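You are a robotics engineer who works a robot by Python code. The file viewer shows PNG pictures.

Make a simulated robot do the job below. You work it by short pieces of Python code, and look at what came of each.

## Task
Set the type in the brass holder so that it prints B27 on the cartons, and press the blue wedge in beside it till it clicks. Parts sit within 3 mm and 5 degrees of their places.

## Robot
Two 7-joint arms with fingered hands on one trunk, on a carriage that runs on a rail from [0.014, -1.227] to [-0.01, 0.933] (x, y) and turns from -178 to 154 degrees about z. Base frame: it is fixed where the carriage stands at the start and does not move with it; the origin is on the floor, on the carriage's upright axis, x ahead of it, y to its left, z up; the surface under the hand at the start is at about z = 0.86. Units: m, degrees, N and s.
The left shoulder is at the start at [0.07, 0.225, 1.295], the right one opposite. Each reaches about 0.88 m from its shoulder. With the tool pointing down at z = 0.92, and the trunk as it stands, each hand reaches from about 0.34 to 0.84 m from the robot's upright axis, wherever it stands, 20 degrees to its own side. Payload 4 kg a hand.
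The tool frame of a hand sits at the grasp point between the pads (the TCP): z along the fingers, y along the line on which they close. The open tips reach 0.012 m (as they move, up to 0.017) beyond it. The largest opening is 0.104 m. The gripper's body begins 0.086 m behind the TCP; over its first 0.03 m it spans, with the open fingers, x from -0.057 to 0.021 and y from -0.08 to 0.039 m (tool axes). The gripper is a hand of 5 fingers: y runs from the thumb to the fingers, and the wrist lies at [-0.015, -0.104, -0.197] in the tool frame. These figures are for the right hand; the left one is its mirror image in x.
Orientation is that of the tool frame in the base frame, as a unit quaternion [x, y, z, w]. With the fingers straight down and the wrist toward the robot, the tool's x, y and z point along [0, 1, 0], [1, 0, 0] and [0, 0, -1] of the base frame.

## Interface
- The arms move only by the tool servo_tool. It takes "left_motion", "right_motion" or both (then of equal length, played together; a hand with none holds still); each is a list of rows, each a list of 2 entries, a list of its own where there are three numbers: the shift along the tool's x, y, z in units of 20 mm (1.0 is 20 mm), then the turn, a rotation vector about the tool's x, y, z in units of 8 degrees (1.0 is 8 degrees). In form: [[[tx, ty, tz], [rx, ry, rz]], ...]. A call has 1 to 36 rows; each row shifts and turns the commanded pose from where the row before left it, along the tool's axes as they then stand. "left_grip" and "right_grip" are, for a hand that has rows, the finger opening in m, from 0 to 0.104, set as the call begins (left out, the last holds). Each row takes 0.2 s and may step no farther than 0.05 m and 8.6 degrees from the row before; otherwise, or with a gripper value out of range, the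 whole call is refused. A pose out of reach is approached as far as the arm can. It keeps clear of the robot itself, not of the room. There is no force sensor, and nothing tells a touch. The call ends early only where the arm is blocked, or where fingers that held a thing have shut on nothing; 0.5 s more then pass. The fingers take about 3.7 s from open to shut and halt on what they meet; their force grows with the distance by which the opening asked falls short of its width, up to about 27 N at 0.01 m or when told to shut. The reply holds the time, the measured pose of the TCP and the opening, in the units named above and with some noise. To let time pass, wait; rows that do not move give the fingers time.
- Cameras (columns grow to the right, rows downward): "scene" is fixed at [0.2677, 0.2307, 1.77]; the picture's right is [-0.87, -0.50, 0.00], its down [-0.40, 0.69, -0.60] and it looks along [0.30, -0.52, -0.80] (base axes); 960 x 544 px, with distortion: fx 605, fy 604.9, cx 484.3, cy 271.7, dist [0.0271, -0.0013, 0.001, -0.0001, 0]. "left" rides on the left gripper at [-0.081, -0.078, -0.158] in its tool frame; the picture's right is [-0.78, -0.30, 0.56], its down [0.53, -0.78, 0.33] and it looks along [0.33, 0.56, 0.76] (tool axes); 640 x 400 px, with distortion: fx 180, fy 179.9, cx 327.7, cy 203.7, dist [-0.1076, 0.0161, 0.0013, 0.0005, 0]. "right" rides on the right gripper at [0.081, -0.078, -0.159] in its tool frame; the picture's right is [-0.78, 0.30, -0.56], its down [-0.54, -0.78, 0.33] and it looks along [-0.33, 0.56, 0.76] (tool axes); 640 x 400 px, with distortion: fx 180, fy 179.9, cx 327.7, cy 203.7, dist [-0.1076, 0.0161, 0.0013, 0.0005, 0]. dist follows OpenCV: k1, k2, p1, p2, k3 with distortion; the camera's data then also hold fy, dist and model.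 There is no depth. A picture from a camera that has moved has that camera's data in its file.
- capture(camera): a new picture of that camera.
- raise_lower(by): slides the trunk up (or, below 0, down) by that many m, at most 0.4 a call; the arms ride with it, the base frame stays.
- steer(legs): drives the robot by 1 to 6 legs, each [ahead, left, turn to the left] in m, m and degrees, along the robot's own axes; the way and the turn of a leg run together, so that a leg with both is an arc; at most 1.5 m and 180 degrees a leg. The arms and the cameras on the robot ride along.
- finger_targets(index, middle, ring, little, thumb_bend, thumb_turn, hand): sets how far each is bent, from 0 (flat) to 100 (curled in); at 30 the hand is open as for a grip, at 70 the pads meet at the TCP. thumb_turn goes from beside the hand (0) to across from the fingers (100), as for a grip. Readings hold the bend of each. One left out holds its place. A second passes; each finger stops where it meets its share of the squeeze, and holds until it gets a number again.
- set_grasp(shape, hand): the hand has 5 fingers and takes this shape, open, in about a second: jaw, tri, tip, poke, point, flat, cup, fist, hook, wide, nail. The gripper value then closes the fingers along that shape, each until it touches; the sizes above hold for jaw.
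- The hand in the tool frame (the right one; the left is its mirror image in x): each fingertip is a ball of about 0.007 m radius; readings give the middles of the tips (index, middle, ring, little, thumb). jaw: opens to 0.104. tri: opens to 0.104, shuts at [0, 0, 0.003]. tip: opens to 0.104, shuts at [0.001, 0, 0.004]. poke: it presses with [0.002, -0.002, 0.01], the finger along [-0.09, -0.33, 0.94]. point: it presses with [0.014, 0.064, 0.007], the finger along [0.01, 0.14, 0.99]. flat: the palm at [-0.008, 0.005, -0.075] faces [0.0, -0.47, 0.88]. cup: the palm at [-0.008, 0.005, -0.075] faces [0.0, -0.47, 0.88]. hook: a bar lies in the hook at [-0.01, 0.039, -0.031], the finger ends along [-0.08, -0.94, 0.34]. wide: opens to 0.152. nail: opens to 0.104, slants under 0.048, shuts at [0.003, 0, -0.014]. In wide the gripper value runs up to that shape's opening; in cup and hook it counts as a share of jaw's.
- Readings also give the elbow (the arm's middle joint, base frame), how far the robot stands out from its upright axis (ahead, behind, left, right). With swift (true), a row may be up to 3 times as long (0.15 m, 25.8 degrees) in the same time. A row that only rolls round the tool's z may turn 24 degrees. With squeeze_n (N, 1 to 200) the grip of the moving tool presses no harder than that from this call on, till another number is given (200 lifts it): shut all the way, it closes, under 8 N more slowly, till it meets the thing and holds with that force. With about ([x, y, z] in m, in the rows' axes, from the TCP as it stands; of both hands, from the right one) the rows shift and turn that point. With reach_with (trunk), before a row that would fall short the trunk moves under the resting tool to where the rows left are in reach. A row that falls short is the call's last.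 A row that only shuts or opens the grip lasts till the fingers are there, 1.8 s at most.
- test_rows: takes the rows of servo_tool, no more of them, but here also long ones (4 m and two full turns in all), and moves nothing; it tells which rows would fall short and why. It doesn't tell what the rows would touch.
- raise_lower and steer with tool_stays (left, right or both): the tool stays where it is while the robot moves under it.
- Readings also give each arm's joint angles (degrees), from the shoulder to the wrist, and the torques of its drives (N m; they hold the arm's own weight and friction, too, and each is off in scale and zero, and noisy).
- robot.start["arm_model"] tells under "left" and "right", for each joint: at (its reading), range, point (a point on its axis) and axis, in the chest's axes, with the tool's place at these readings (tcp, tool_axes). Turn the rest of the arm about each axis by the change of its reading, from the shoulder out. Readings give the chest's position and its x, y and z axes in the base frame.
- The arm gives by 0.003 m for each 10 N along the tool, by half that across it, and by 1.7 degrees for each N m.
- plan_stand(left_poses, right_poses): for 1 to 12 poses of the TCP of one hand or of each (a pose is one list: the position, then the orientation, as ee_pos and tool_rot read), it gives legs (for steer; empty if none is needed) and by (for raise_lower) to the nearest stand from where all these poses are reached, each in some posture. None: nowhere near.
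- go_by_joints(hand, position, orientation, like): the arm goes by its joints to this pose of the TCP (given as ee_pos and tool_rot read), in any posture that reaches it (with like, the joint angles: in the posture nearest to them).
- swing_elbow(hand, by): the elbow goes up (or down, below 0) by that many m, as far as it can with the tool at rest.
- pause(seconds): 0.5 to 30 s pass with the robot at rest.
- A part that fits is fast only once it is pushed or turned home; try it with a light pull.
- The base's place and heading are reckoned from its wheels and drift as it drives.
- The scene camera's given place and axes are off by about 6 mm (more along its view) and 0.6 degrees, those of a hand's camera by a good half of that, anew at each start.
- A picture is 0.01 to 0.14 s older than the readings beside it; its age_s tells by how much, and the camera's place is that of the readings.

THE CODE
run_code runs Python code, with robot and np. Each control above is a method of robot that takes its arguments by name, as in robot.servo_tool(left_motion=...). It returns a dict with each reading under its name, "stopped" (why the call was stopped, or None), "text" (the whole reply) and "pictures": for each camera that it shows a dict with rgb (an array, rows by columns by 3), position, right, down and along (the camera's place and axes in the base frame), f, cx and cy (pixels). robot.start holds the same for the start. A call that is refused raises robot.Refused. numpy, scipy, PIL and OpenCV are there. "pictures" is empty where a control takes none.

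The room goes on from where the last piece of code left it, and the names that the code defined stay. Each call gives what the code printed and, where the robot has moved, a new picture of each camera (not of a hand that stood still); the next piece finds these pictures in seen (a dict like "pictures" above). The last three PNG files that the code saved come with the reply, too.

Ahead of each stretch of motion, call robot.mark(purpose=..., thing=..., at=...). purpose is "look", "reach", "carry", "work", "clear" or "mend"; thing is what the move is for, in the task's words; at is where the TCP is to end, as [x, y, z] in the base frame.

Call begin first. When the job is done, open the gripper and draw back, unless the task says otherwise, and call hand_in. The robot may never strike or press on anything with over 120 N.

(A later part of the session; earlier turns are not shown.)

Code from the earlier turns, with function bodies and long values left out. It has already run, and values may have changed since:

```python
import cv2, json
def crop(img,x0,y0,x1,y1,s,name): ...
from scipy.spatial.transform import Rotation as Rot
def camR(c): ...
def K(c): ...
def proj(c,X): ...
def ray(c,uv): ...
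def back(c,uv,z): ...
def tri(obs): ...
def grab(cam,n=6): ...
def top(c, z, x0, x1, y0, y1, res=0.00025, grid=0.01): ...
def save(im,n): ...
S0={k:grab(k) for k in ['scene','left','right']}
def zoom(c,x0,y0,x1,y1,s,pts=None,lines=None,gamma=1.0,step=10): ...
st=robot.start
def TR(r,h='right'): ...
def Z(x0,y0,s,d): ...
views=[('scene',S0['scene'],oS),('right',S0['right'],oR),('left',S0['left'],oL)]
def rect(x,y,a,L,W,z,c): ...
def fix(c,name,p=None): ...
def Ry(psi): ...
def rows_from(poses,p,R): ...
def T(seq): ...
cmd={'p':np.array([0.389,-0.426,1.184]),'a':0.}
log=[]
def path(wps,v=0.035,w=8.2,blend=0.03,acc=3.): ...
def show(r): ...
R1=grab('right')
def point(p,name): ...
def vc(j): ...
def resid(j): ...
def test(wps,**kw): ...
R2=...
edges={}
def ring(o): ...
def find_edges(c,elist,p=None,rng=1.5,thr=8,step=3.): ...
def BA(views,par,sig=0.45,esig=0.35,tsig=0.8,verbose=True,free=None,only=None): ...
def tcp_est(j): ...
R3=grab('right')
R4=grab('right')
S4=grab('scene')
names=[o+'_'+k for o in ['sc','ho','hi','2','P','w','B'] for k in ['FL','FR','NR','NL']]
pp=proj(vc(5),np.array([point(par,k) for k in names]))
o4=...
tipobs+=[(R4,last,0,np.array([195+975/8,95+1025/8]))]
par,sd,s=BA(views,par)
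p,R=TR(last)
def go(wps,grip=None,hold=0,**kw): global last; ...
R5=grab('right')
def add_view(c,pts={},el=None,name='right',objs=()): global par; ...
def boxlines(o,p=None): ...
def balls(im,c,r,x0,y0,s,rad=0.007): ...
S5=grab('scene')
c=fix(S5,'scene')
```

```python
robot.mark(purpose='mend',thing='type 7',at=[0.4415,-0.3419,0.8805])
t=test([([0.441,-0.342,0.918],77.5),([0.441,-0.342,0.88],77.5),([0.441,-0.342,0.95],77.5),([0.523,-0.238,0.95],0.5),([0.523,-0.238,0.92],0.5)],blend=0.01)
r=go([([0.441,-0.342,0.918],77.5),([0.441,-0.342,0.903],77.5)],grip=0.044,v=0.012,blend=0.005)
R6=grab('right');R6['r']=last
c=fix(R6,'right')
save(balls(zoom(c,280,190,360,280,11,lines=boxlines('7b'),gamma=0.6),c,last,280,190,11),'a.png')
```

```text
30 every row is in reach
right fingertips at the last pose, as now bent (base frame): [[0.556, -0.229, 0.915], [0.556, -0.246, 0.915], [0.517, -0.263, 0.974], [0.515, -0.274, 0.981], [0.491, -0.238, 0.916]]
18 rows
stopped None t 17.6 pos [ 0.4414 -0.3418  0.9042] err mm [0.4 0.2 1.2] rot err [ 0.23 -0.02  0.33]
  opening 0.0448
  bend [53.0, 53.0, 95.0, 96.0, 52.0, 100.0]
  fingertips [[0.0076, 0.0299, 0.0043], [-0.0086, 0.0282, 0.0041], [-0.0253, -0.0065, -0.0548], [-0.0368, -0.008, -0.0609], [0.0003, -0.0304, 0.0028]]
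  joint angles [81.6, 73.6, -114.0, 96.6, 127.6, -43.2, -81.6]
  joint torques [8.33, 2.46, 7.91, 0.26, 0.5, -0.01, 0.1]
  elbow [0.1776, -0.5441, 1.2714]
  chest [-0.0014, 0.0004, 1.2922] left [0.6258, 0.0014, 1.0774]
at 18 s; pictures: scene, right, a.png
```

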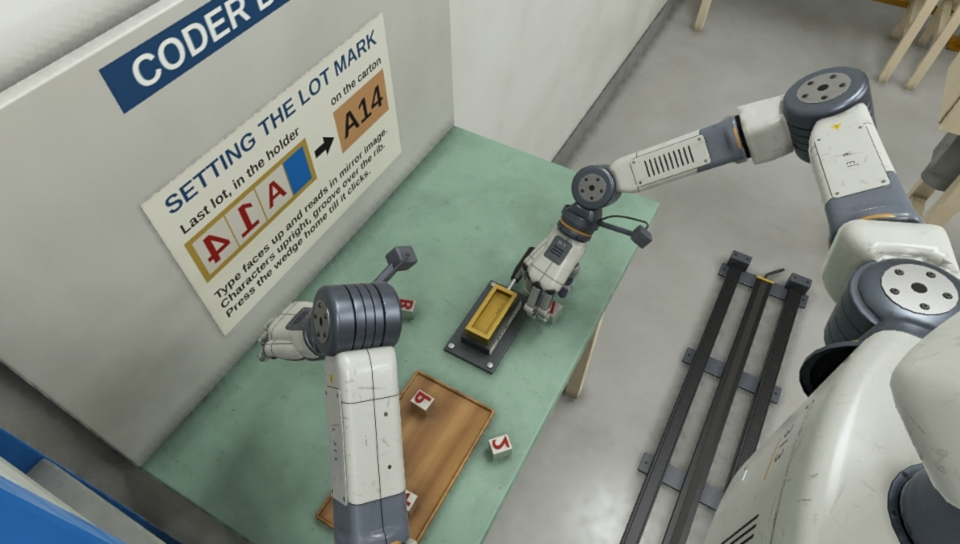

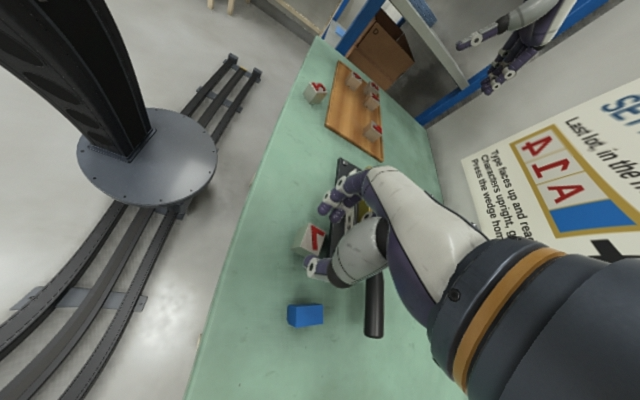

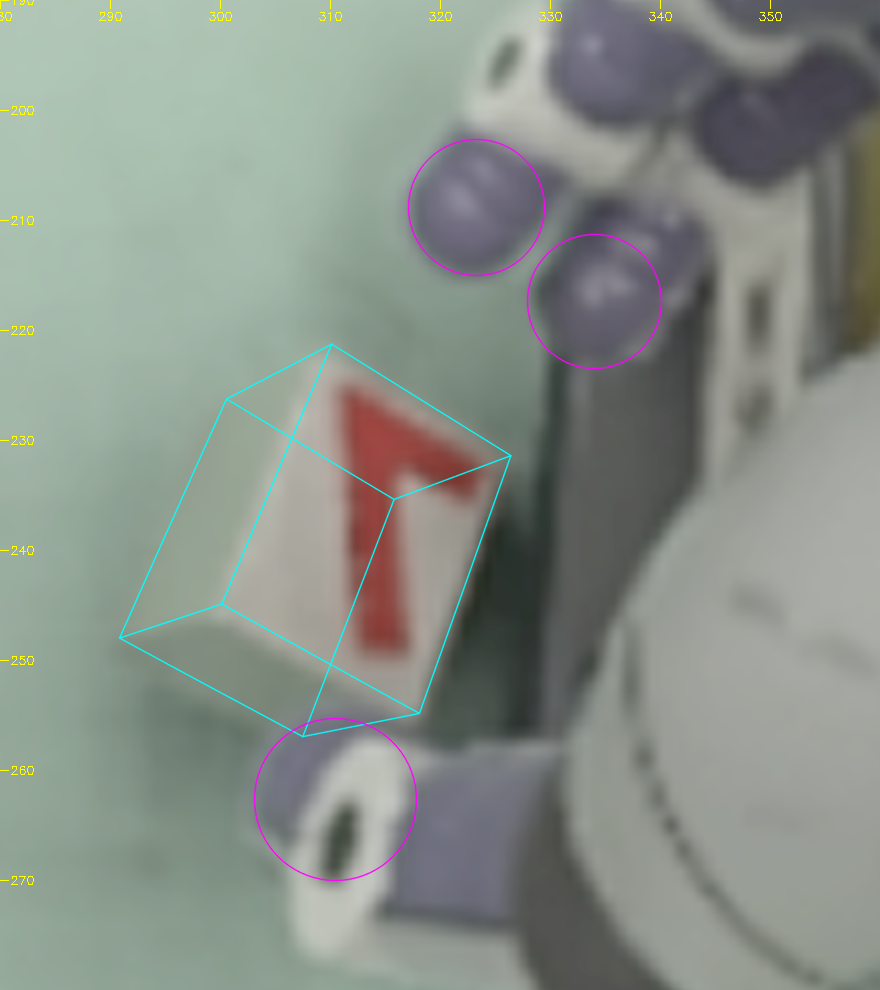

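```python
j=add_view(R6,Z(280,190,11,{'7b_FL':(315,352),'7b_FR':(502,461),'7b_NL':(211,616)}),ring('7b')[:2]+[('7b_NL','7b_NR',0,0.6),('7b_NL','7b_FL')]+ring('w')+ring('2'))
tipobs+=[(R6,last,0,np.array([280+474/11,190+205/11]))]
par,sd,s=BA(views,par)
for j in range(3,len(views)): print(np.round((tcp_est(j)[0]-TR(views[j][1]['r'])[0])*1e3,1))
def rel(j,o):
    q,R=tcp_est(j);X=np.mean([point(par,o+'_'+k) for k in ['FL','FR','NL','NR']],0);print(o,'top centre',X.round(4),'in tool mm',np.round((X-q)@R*1e3,1))
rel(7,'7b');rel(4,'7')
save(np.hstack([zoom(vc(7),275,290,335,340,10,gamma=0.7),zoom(vc(7),275,290,335,340,10,lines=boxlines('w'),gamma=0.7)]),'a.png')
```

```text
rms 1.2364505939029304

view 7 tcp est-read mm [0.3 0.8 0.3]
rms 0.8293927172695651
zt 0.8620(0.9); hx 0.5239(0.4); hy -0.2708(0.4); ha 0.0104(3.1); hz 0.9085(0.8); hoL 0.0446(0.2); hoW 0.1071(0.3); hiL 0.0302(0.3); hiW 0.0912(0.4); scL 0.0760(0.4); scW 0.1495(0.5); scz 0.8699(0.9); tL 0.0296(0.1); tW 0.0236(0.1); tH 0.0241(0.4); wL 0.0298(0.2); wW 0.0180(0.2); wH 0.0222(0.4); Pz 0.8895(0.9); 7x 0.4344(0.4); 7y -0.2415(0.4); 7a 0.0290(7.8); 2x 0.4014(0.8); 2y -0.0801(0.7); 2a 0.8460(5.0); Bx 0.6682(0.8); By -0.2180(0.8); Ba 0.3567(7.0); Px 0.5422(0.8); Py -0.0802(0.8); Pa -0.0599(5.4); wx 0.4519(0.5); wy -0.4179(0.5); wa 0.1636(8.0); right0 0.0027(0.5); right1 0.0015(0.5); right2 0.0063(0.9); right3 -0.0082(2.1); right4 0.0002(1.6); right5 -0.0003(2.4); hf 0.8976(1.0); 7bx 0.4413(0.4); 7by -0.3426(0.4); 7ba 1.3550(9.1)
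[ 0.9 -0.2 -0.7]
[ 0.1  0.2 -0.4]
[-1.  -0.2  0.3]
[-0.4  0.2  1.3]
[ 0.1  0.3 -0.2]
7b top centre [ 0.4413 -0.3426  0.8861] in tool mm [-0.  -1.2 17.8]
7 top centre [ 0.4344 -0.2415  0.8861] in tool mm [-0.9  1.1 -1.7]
at 18 s; pictures: a.png
```

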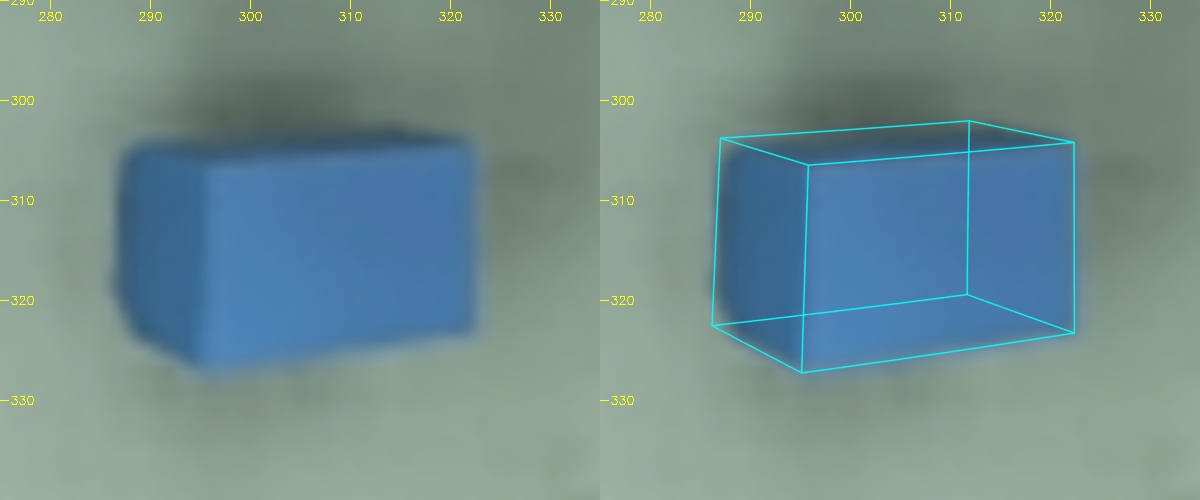

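```python
r=go([([0.4406,-0.3425,0.879],77.3)],v=0.012)
p,R=TR(last);d=(np.array([par['7bx'],par['7by'],0.8861])-p)@R;print('piece in tool',d*1e3)
if abs(d[0])<0.0012 and -0.009<d[2]<-0.005:
    r=go([],grip=0.0,hold=1,squeeze_n=7)
R7=grab('right');R7['r']=last
c=fix(R7,'right')
save(balls(zoom(c,290,200,350,275,13,lines=boxlines('7b'),gamma=0.6),c,last,290,200,13),'a.png')
S7=grab('scene');save(zoom(S7,515,270,585,335,12,gamma=0.7),'b.png')
```

```text
5 rows
stopped None t 19.1 pos [ 0.4393 -0.3426  0.8793] err mm [-1.3 -0.1  0.3] rot err [ 0.13  0.1  -0.04]
  opening 0.0448
  bend [53.0, 53.0, 95.0, 96.0, 52.0, 100.0]
  fingertips [[0.0076, 0.0299, 0.0043], [-0.0086, 0.0282, 0.0041], [-0.0253, -0.0065, -0.0548], [-0.0368, -0.008, -0.0609], [0.0003, -0.0304, 0.0028]]
  joint angles [80.5, 71.6, -117.1, 94.3, 131.0, -39.9, -85.3]
  joint torques [9.41, 2.57, 6.88, 0.21, 0.41, -0.03, 0.09]
  elbow [0.1908, -0.5425, 1.2631]
  chest [-0.0016, 0.0003, 1.2923] left [0.6256, 0.0011, 1.0776]
piece in tool [-1.95361562  0.43741597 -6.80357095]
at 19 s; pictures: scene, right, a.png, b.png
```

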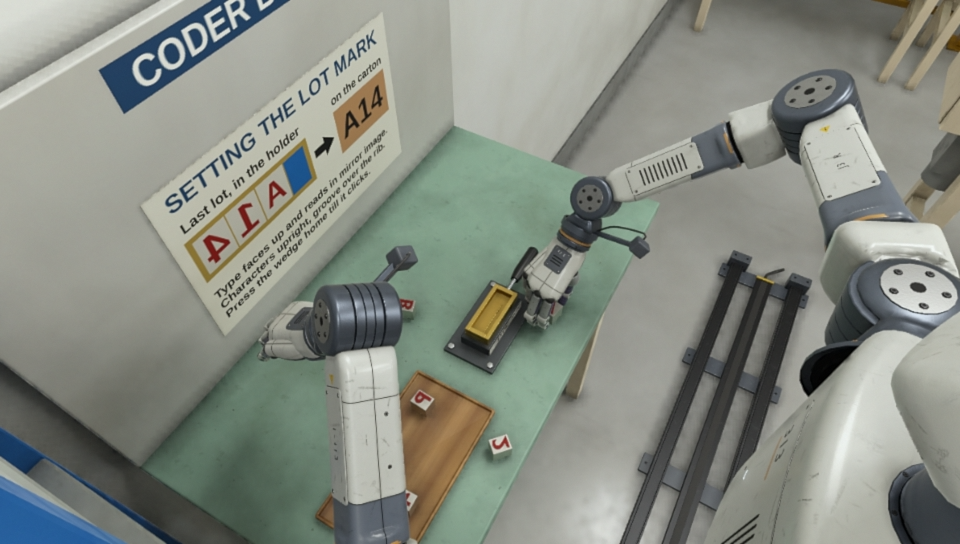

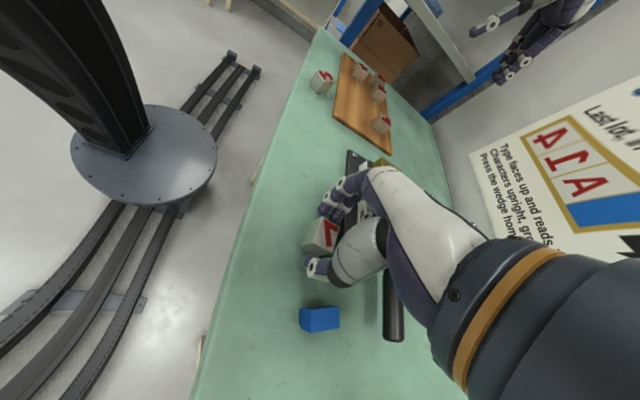

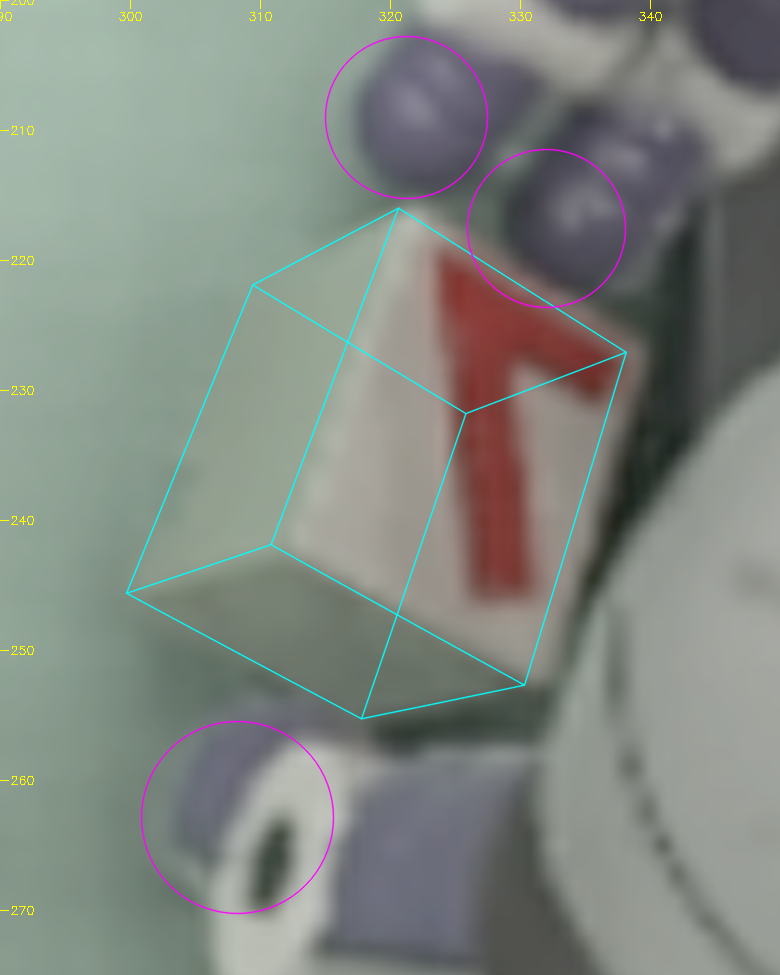

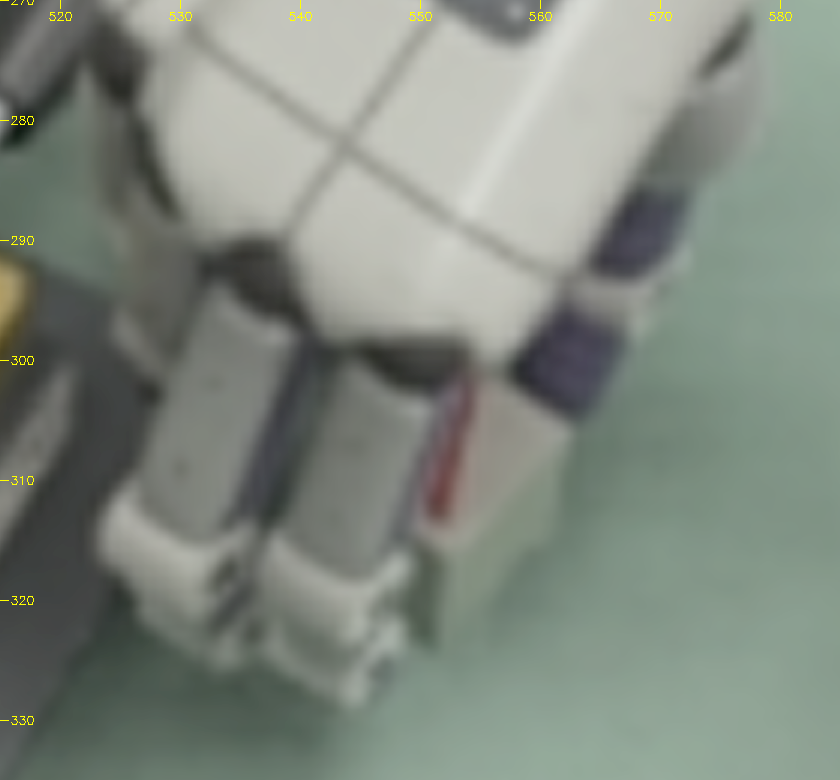

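```python
for _,_,r in log:
    q,R=TR(r);c=r['pictures'].get('right')
    if c: print(r['time_s'],np.round((c['position']-q)@R*1e3,1),np.round(c['along']@R,4))
print('grabs')
for c in [R1,R2,R3,R4,R5,R6,R7]:
    q,R=TR(c['r']);print(np.round((c['position']-q)@R*1e3,1),np.round(c['along']@R,4))
for i in range(4):
    rr=robot.capture(camera='right');c=rr['pictures']['right'];print(np.round((c['position']-q)@R*1e3,1),np.round(c['along']@R,4),rr['text'])
c=seen['right'];print(np.round((c['position']-q)@R*1e3,1),np.round(c['along']@R,4))
R7b=grab('right');R7b['r']=last
c=fix(R7b,'right')
save(balls(zoom(c,290,200,350,275,13,lines=boxlines('7b'),gamma=0.6),c,last,290,200,13),'a.png')
```

```text
grabs
[  80.8  -79.6 -159.5] [-0.3359  0.5554  0.7607]
[  81.8  -78.4 -160.6] [-0.3354  0.5535  0.7623]
[  81.8  -78.4 -160.5] [-0.3354  0.5535  0.7624]
[  83.8  -77.5 -158.1] [-0.3336  0.5546  0.7623]
[  82.6  -78.3 -157.9] [-0.3342  0.5551  0.7617]
[  79.7  -77.3 -158.3] [-0.3333  0.5531  0.7635]
[  78.2  -77.1 -159.4] [-0.3333  0.5556  0.7617]
[  78.2  -77.1 -159.4] [-0.3333  0.5556  0.7617] taken
[  78.2  -77.1 -159.4] [-0.3333  0.5556  0.7617] taken
[  78.2  -77.1 -159.4] [-0.3333  0.5556  0.7617] taken
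[  78.2  -77.1 -159.4] [-0.3333  0.5556  0.7617] taken
[  78.2  -77.1 -159.4] [-0.3333  0.5556  0.7617]
at 19 s; pictures: a.png
```

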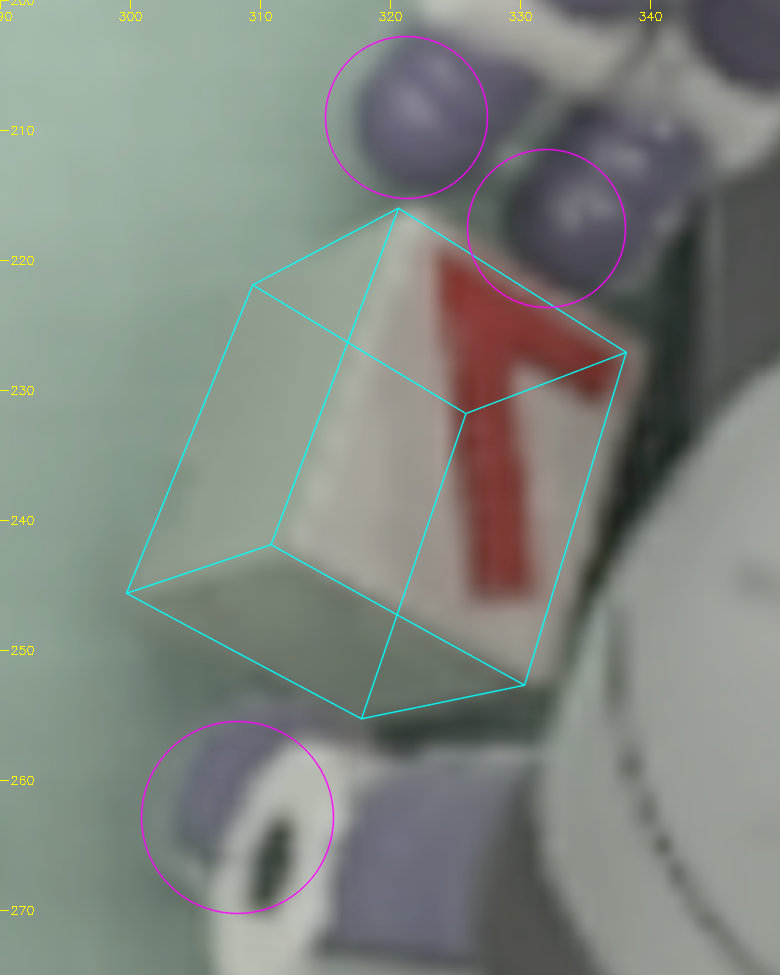

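```python
M_P=np.array([0.081,-0.078,-0.159]);M_R=camR(st['pictures']['right'])@TR(st)[1];U,_,Vt=np.linalg.svd(M_R);M_R=U@Vt
def rigid(c):
    if 'given' not in c: c['given']={k:c[k].copy() for k in ['position','right','down','along']}
    q,R=TR(c['r']);c['position']=q+R@M_P;c['right'],c['down'],c['along']=M_R@R.T;return c
S0['right']['r']=st
for c in [S0['right'],R1,R2,R3,R4,R5,R6,R7]: rigid(c)
_fix=fix
def fix(c,name,p=None):
    p=p or par
    if name[0]=='v' and 'r' in c:
        d=np.array([p[name+str(i)] for i in range(6)]);q=np.array(c['r']['right_ee_pos']);D=Rot.from_rotvec(d[3:]*1.5).as_matrix()
        o=dict(c);o['position']=q+d[:3]*1.3+D@(c['position']-q);o['right'],o['down'],o['along']=camR(c)@D.T;return o
    if name[0]=='v':
        return _fix(c,'z',{'z%d'%i:p[name+str(i)]*2 for i in range(6)})
    return _fix(c,name,p)
def snap():
    c=grab('right');c['r']=last;return rigid(c)
j=add_view(R7,Z(290,200,13,{'7b_FL':(412,203),'7b_FR':(647,342),'7b_NL':(287,543),'7b_NR':(547,684)}),ring('7b')+ring('w'))
par,sd,s=BA(views,par)
for j in range(3,len(views)):
    c=views[j][1];q,R=TR(c['r']);g=c['given'];Rg=camR(g).T@M_R
    cm=[l[0] for l in log if l[2] is c['r']][0]
    print('est-read',np.round((tcp_est(j)[0]-q)*1e3,1),'cam-read',np.round((g['position']-Rg@M_P-q)*1e3,1),'cmd-read',np.round((cm-q)*1e3,1))
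rel(8,'7b');rel(7,'7b');rel(4,'7')
for c,rr,i,uv in tipobs:
    q,R=TR(rr); print(i,(proj(fix(c,'right'),q+R@np.array(rr['right_fingertips'][i]))-uv).round(1),end='; ')
```

```text
rms 0.9555275229700527

view 8 tcp est-read mm [ 1.9  0.2 -1.4]
rms 0.816353433977602
zt 0.8626(0.9); hx 0.5225(0.5); hy -0.2718(0.5); ha 0.0089(3.3); hz 0.9089(0.8); hoL 0.0445(0.2); hoW 0.1068(0.4); hiL 0.0301(0.3); hiW 0.0909(0.5); scL 0.0758(0.4); scW 0.1491(0.6); scz 0.8704(0.9); tL 0.0296(0.1); tW 0.0236(0.1); tH 0.0241(0.4); wL 0.0297(0.2); wW 0.0181(0.1); wH 0.0220(0.4); Pz 0.8901(0.9); 7x 0.4333(0.5); 7y -0.2424(0.4); 7a 0.0278(7.8); 2x 0.4005(0.8); 2y -0.0814(0.8); 2a 0.8448(5.1); Bx 0.6666(0.9); By -0.2193(0.8); Ba 0.3548(7.0); Px 0.5410(0.9); Py -0.0816(0.8); Pa -0.0611(5.6); wx 0.4505(0.5); wy -0.4184(0.5); wa 0.1564(6.5); right0 0.0029(0.5); right1 0.0015(0.6); right2 0.0067(0.9); right3 -0.0109(2.3); right4 -0.0011(1.8); right5 -0.0002(2.6); hf 0.8980(1.0); 7bx 0.4400(0.4); 7by -0.3434(0.4); 7ba 1.3518(7.3)
est-read [-0.5  0.   0.4] cam-read [-0.5  1.7  0.5] cmd-read [-0.8  1.7  0.2]
est-read [-0.2 -0.3  1.4] cam-read [0.6 1.  1.4] cmd-read [-1.   0.1  1.9]
est-read [ 0.6  0.2 -0.4] cam-read [ 2.5  1.6 -1.1] cmd-read [ 76.    2.2 -18.6]
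est-read [-0.5  0.6  0.6] cam-read [ 0.8  1.5 -1.2] cmd-read [-1.5  0.1  0.5]
est-read [-0.1 -0.1 -0.9] cam-read [ 1.1 -0.1 -1.1] cmd-read [-0.4 -0.2 -1.2]
est-read [ 0.7  0.  -1. ] cam-read [2.7 0.3 0.2] cmd-read [ 1.3  0.1 -0.3]
7b top centre [ 0.44   -0.3434  0.8867] in tool mm [-0.2 -0.8 -8.4]
7b top centre [ 0.44   -0.3434  0.8867] in tool mm [ 1.  -1.8 16.5]
7 top centre [ 0.4333 -0.2424  0.8867] in tool mm [-1.7  1.6 -0.5]
0 [ 0.1 -0.4]; 1 [-0.4  0.1]; 0 [-0.2 -0.4]; 1 [ 0.1 -0.7]; 2 [ 0.6 -0.1]; 0 [-0.5 -0.2]; 1 [ 0.3 -0.3]; 0 [-1.1  1.6]; 0 [0.3 0.4];
at 19 s; pictures: none, as the robot has not moved
```

```python
r=go([],grip=0.0,hold=1,squeeze_n=7)
R8=snap()
a=zoom(R8,290,200,350,275,10,gamma=0.6)
if 0.024<r['right_opening']<0.031:
    robot.mark(purpose='carry',thing='type 7',at=[0.5222,-0.239,0.918])
    r=go([([0.4406,-0.3425,0.897],77.3)],v=0.008,acc=2)
R9=snap()
save(np.hstack([a,zoom(R9,290,200,350,275,10,gamma=0.6)]),'a.png')
```

```text
1 rows
stopped None t 20.8 pos [ 0.4395 -0.3425  0.8793] err mm [-1.1  0.   0.3] rot err [ 0.13  0.1  -0.16]
  opening 0.0269
  bend [61.0, 61.0, 99.0, 99.0, 59.0, 100.0]
  fingertips [[0.0091, 0.0185, 0.0051], [-0.0091, 0.019, 0.0042], [-0.025, -0.0068, -0.0597], [-0.0356, -0.0083, -0.0662], [0.0015, -0.0223, 0.0028]]
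  joint angles [80.5, 71.6, -117.1, 94.3, 131.0, -39.9, -85.3]
  joint torques [8.93, 2.67, 7.28, 0.68, 0.36, 0.0, 0.13]
  elbow [0.1908, -0.5425, 1.2631]
  chest [-0.0014, 0.0004, 1.2923] left [0.6258, 0.0014, 1.0774]
4 rows
stopped None t 22.0 pos [ 0.442  -0.3417  0.8961] err mm [ 1.4  0.8 -0.9] rot err [ 0.13  0.1  -0.16]
  opening 0.0269
  bend [61.0, 61.0, 100.0, 100.0, 59.0, 100.0]
  fingertips [[0.0077, 0.0193, 0.0039], [-0.0091, 0.019, 0.0042], [-0.0252, -0.0047, -0.065], [-0.0373, -0.0063, -0.0703], [0.0015, -0.0223, 0.0028]]
  joint angles [82.7, 73.0, -116.5, 96.1, 129.0, -41.7, -82.5]
  joint torques [9.1, 2.38, 7.61, 0.9, 0.47, -0.04, 0.13]
  elbow [0.1835, -0.5456, 1.2691]
  chest [-0.0014, 0.0004, 1.2923] left [0.6258, 0.0013, 1.0774]
at 22 s; pictures: scene, right, a.png
```

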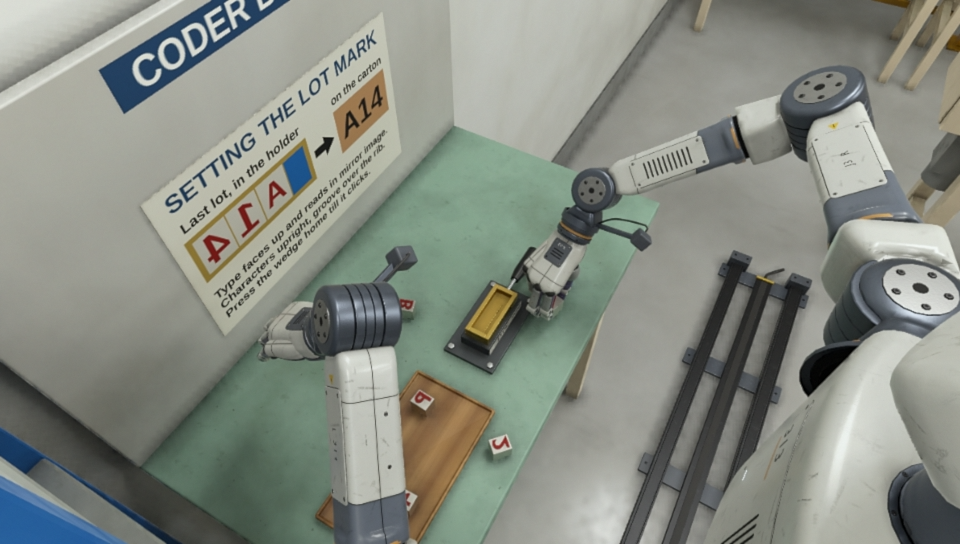

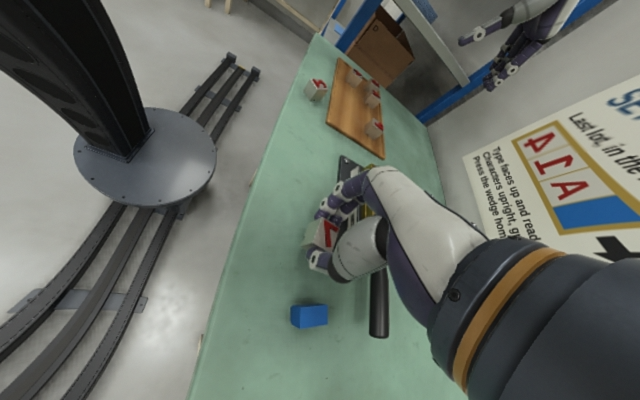

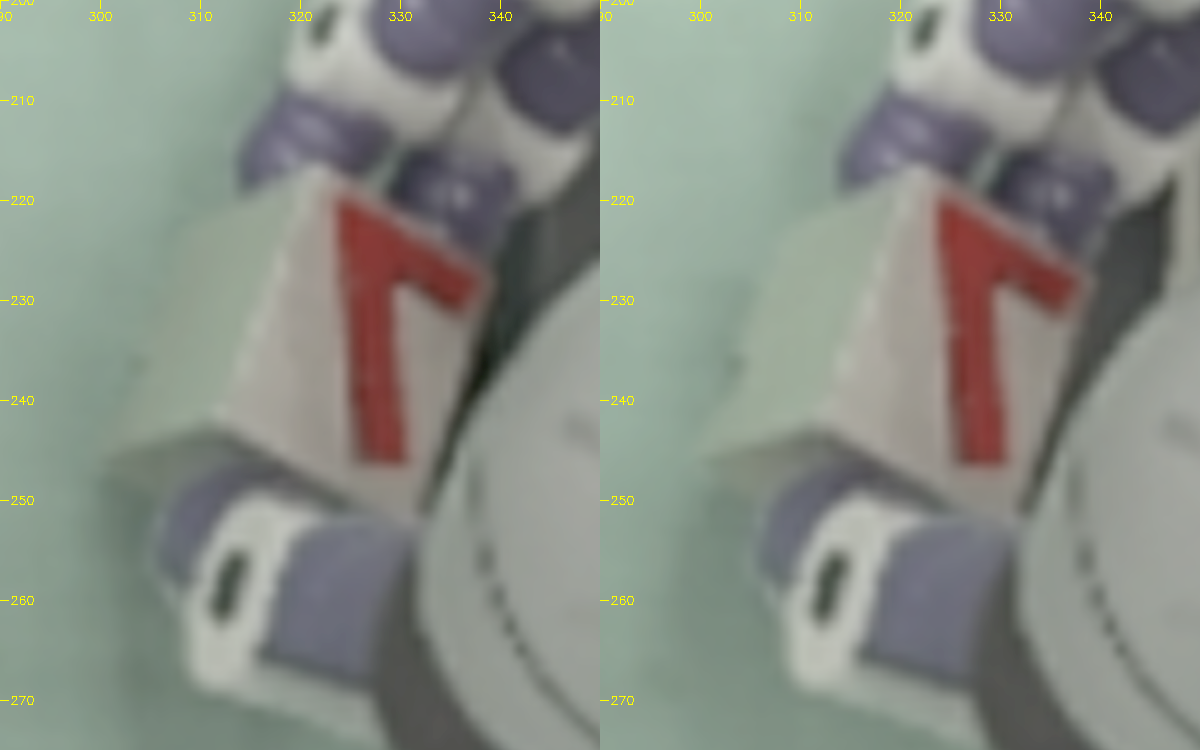

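```python
r=go([([0.4406,-0.3425,0.945],70),([0.5235,-0.2387,0.952],0.5),([0.5235,-0.2387,0.931],0.5)],v=0.018,w=7,blend=0.02)
R10=snap();L10=grab('left');S10=grab('scene')
def hl(): return [(point(par,a),point(par,b)) for a,b in ring('ho')+ring('hi')]
save(zoom(R10,275,195,375,290,12,gamma=0.7),'a.png')
save(zoom(L10,490,170,640,300,6,gamma=0.9),'b.png')
```

```text
15 rows
stopped None t 25.4 pos [ 0.5247 -0.2386  0.9296] err mm [ 1.2  0.1 -1.4] rot err [ 0.16 -0.16  0.15]
  opening 0.0269
  bend [61.0, 61.0, 100.0, 100.0, 59.0, 100.0]
  fingertips [[0.0077, 0.0193, 0.0039], [-0.0091, 0.019, 0.0042], [-0.0252, -0.0047, -0.065], [-0.0373, -0.0063, -0.0703], [0.0015, -0.0223, 0.0028]]
  joint angles [79.5, 58.2, -108.3, 114.9, 32.7, -54.9, 80.1]
  joint torques [10.41, 2.18, 7.86, 1.45, -0.71, 0.0, 0.09]
  elbow [0.2607, -0.5057, 1.2515]
  chest [-0.0014, 0.0003, 1.2921] left [0.6257, 0.0013, 1.0772]
at 25 s; pictures: scene, right, a.png, b.png
```

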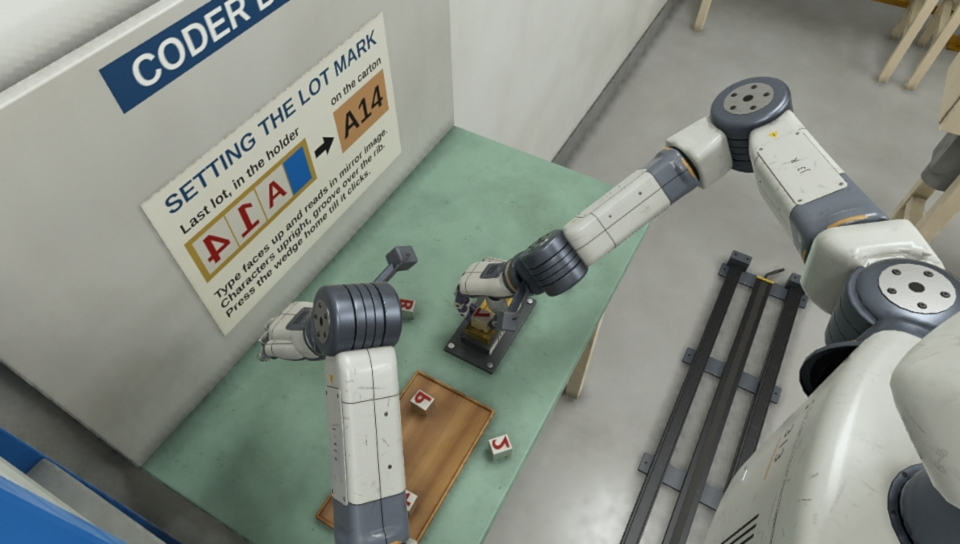

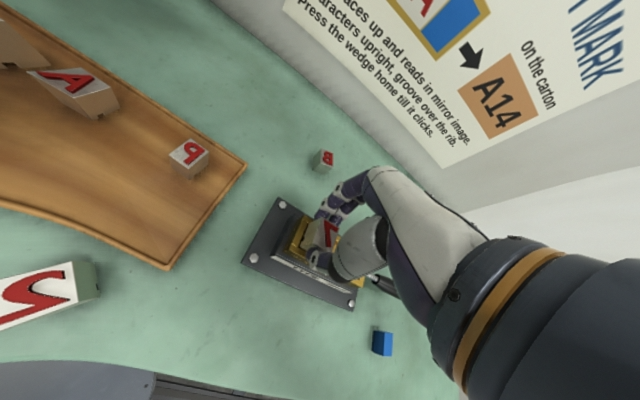

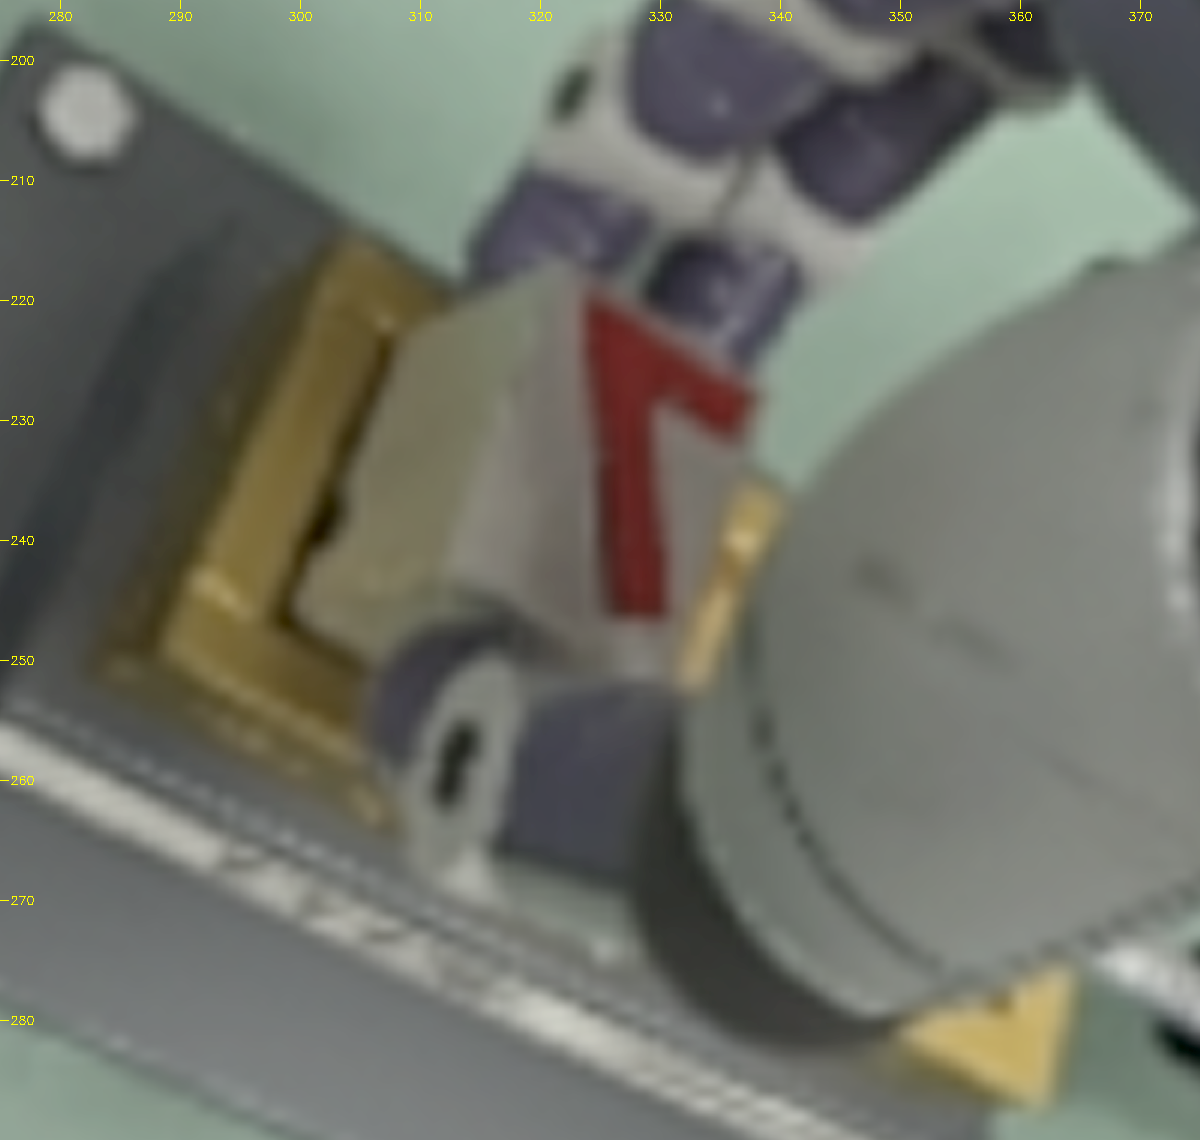

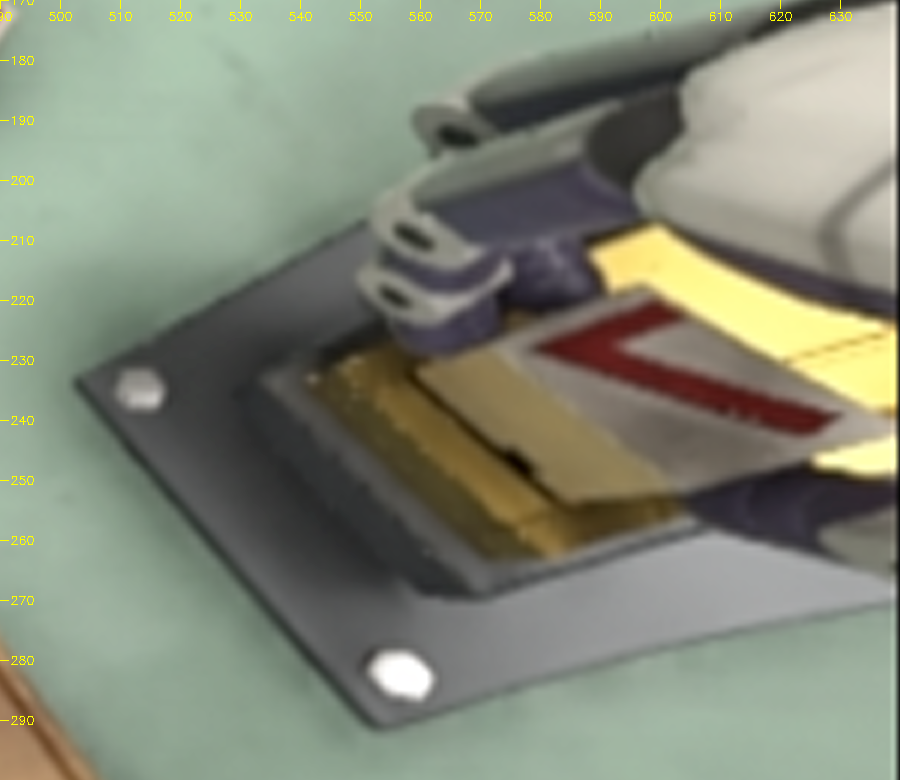

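```python
_point2=point
def point(p,name):
    o,c=name.split('_')
    if o+'tu' in p:
        L,W,H=(p['wL'],p['wW'],p['wH']) if o[0]=='W' else (p['tL'],p['tW'],p['tH'])
        v=np.array([L/2 if c[0]=='F' else -L/2,W/2 if c[1]=='L' else -W/2,0 if c.endswith('b') else H])
        return np.array([p[o+'x'],p[o+'y'],p[o+'zb']])+Rot.from_euler('xyz',[p[o+'tu'],p[o+'tv'],p[o+'a']]).apply(v)
    return _point2(p,name)
def newobj(o,x,y,zb,a=0.009):
    d={o+'x':x,o+'y':y,o+'zb':zb,o+'a':a,o+'tu':0.,o+'tv':0.};par.update(d);return list(d)
def screws(c,name,ks):
    cc=fix(c,name);out={};g=c['rgb'].astype(float).min(2)
    for k in ks:
        X=point(par,'sc_'+k);u=proj(cc,X);rad=np.linalg.norm(proj(cc,X+0.0072*cc['right'])-u)
        yy,xx=np.mgrid[:g.shape[0],:g.shape[1]]
        for it in range(4):
            m=(xx-u[0])**2+(yy-u[1])**2<rad**2;v=g[m];lo,hi=np.percentile(v,[15,90]);w=np.clip((v-lo)/(hi-lo)*2.5-0.6,0,1)
            u=np.array([(xx[m]*w).sum(),(yy[m]*w).sum()])/w.sum()
        out['sc_'+k]=u
    return out
def inholder(o):
    a=par['ha'];d=np.array([par[o+'x']-par['hx'],par[o+'y']-par['hy']]);u=d@[np.cos(a),np.sin(a)];v=d@[-np.sin(a),np.cos(a)]
    W=par['wW'] if o[0]=='W' else par['tW']
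    print(o,'across %.1f along %.1f (left face %.1f from left wall, right face %.1f from right wall) bottom over floor %.1f over rim %.1f yaw %.1f tilt %.1f %.1f'%(u*1e3,v*1e3,(par['hiW']/2-v-W/2)*1e3,(par['hiW']/2+v-W/2)*1e3,(par[o+'zb']-par['hf'])*1e3,(par[o+'zb']-par['hz'])*1e3,np.degrees(par[o+'a']-a),np.degrees(par[o+'tu']),np.degrees(par[o+'tv'])))
def fit(vs,free,els=None):
    global par
    js=[]
    for n,c,o in vs:
        views.append((n,c,o));j=len(views)-1;js.append(j)
        for i in range(6): par['v%d_%d'%(j,i)]=0.
    fr=['v%d_%d'%(j,i) for j in js for i in range(6)]+free
    par,sd,s=BA(views,par,verbose=False,free=fr,only=js)
    if els:
        for rng in (1.5,1.0):
            for j,el in zip(js,els): edges[j]=find_edges(vc(j),el,rng=rng)
            par,sd,s=BA(views,par,verbose=rng<1.2,free=fr,only=js)
    return js
fr=newobj('H1',0.5225,-0.239,0.913)
oa={**screws(R10,'right',['FL','NL','NR']),**Z(275,195,12,{'H1_FL':(572,263),'H1_NL':(440,585),'H1_FR':(768,392),'H1_NLb':(288,608),'H1_FLb':(396,332),'ho_FL':(350,235),'ho_NL':(160,650),'ho_NR':(1048,1113),'hi_NL':(272,619)})}
ob={**screws(L10,'left',['FL','NL']),**Z(490,170,6,{'H1_FL':(495,347),'H1_FR':(645,284),'H1_NL':(690,494),'H1_NLb':(565,502),'H1_FLb':(417,371),'ho_NL':(556,561)})}
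js=fit([('right',R10,oa),('left',L10,ob),('scene',S10,screws(S10,'scene',['FL','NL']))],fr,[ring('H1')[:2]+[('H1_FLb','H1_NLb',0,0.55)]+ring('P')+ring('w'),ring('H1')+ring('P')+ring('2'),[]])
inholder('H1');print(tcp_est(js[0])[0])
ims=[zoom(vc(js[0]),280,205,345,270,9,lines=hl()+boxlines('H1'),gamma=0.7),zoom(vc(js[2]),465,295,505,335,9*65/40,lines=hl()+boxlines('H1'),gamma=0.7)]
save(np.hstack([i[:580] for i in ims]),'a.png');save(zoom(vc(js[1]),535,210,640,275,9,lines=hl()+boxlines('H1'),gamma=0.8),'b.png')
```

```text
rms 0.9399174289274453
H1x 0.5225(0.3); H1y -0.2382(0.3); H1zb 0.9129(0.5); H1a 0.0167(8.1); H1tu 0.0424(10.2); H1tv -0.0053(13.0)
H1 across 0.2 along 33.6 (left face 0.1 from left wall, right face 67.3 from right wall) bottom over floor 14.9 over rim 4.0 yaw 0.4 tilt 2.4 -0.3
[ 0.524283   -0.23895558  0.92939109]
at 25 s; pictures: a.png, b.png
```

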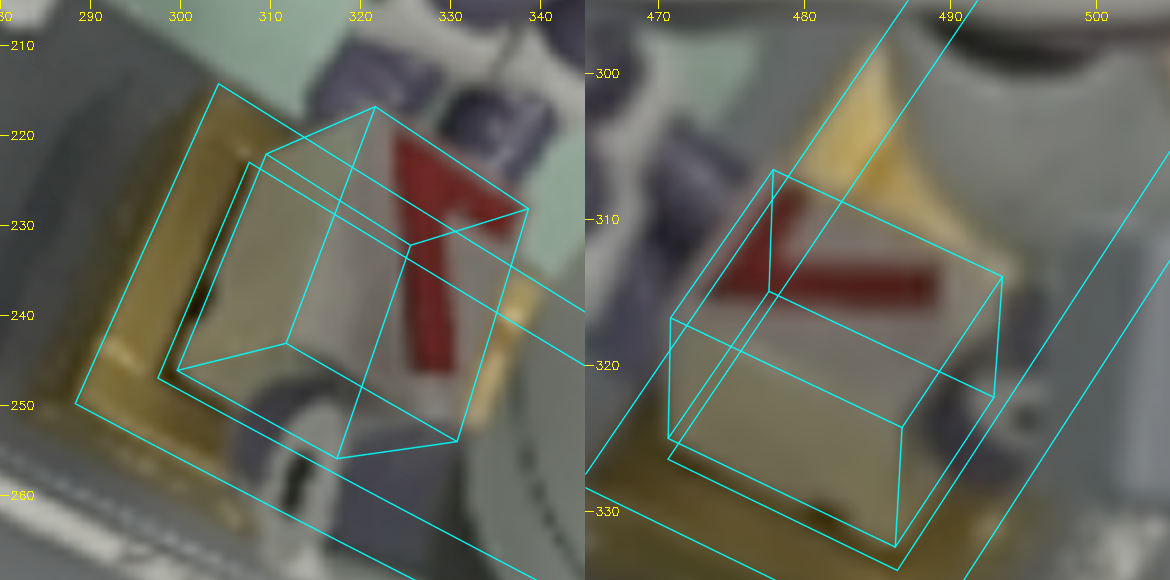

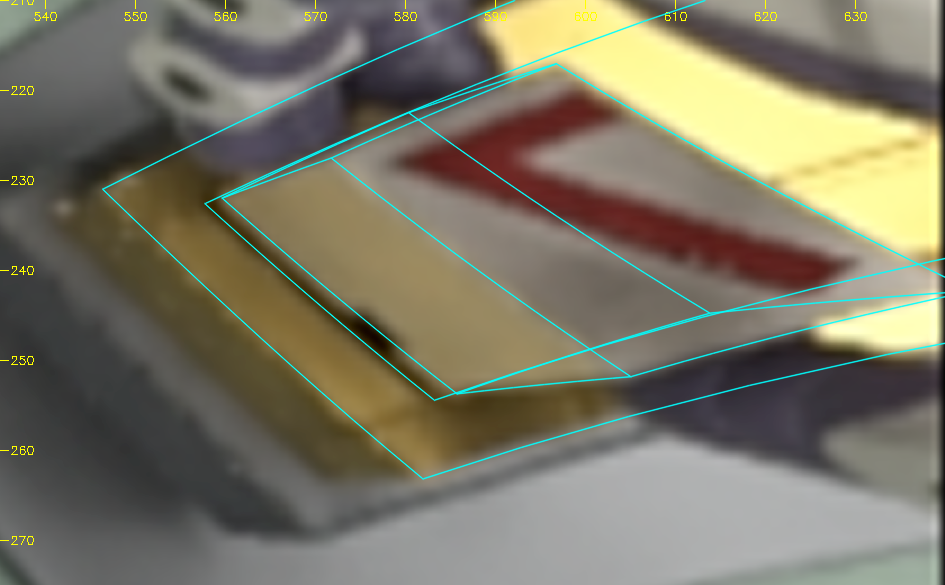

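```python
def redc(c,box=(315,210,345,255)):
    im=c['rgb'][box[1]:box[3],box[0]:box[2]].astype(float)
    w=np.clip(((im[...,0]-im[...,1])/(im[...,0]+im[...,1]+10)-0.15)/0.2,0,1)
    yy,xx=np.mgrid[box[1]:box[3],box[0]:box[2]]
    return np.array([(xx*w).sum(),(yy*w).sum()])/w.sum()
r=go([(cmd['p']+[-0.0001,-0.0005,-0.002],0.3),(cmd['p']+[-0.0001,-0.0005,-0.0085],0.3)],v=0.003,acc=1,blend=0.001)
R11=snap();L11=grab('left');S11=grab('scene')
print(redc(R9),redc(R10),redc(R11))
ims=[zoom(R11,280,205,345,270,9,gamma=0.7),zoom(S11,460,295,505,345,11.7,gamma=0.7)]
save(np.hstack([i[:580] for i in ims]),'a.png');save(zoom(L11,535,210,640,275,9,gamma=0.8),'b.png')
```

```text
3 rows
stopped None t 26.4 pos [ 0.5236 -0.2397  0.9217] err mm [ 0.2 -0.5 -0.8] rot err [ 0.16  0.   -0.14]
  opening 0.0269
  bend [61.0, 61.0, 100.0, 100.0, 59.0, 100.0]
  fingertips [[0.0077, 0.0193, 0.0039], [-0.0091, 0.019, 0.0042], [-0.0252, -0.0047, -0.065], [-0.0373, -0.0063, -0.0703], [0.0015, -0.0223, 0.0028]]
  joint angles [78.3, 57.9, -108.3, 114.3, 31.5, -54.7, 81.1]
  joint torques [10.19, 2.18, 8.0, 1.07, -0.72, 0.03, 0.18]
  elbow [0.2603, -0.502, 1.2432]
  chest [-0.0013, 0.0003, 1.2921] left [0.6258, 0.0013, 1.0774]
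[328.54008898 231.75360958] [328.52933664 231.8314381 ] [328.58383356 231.74453417]
at 26 s; pictures: scene, right, a.png, b.png
```

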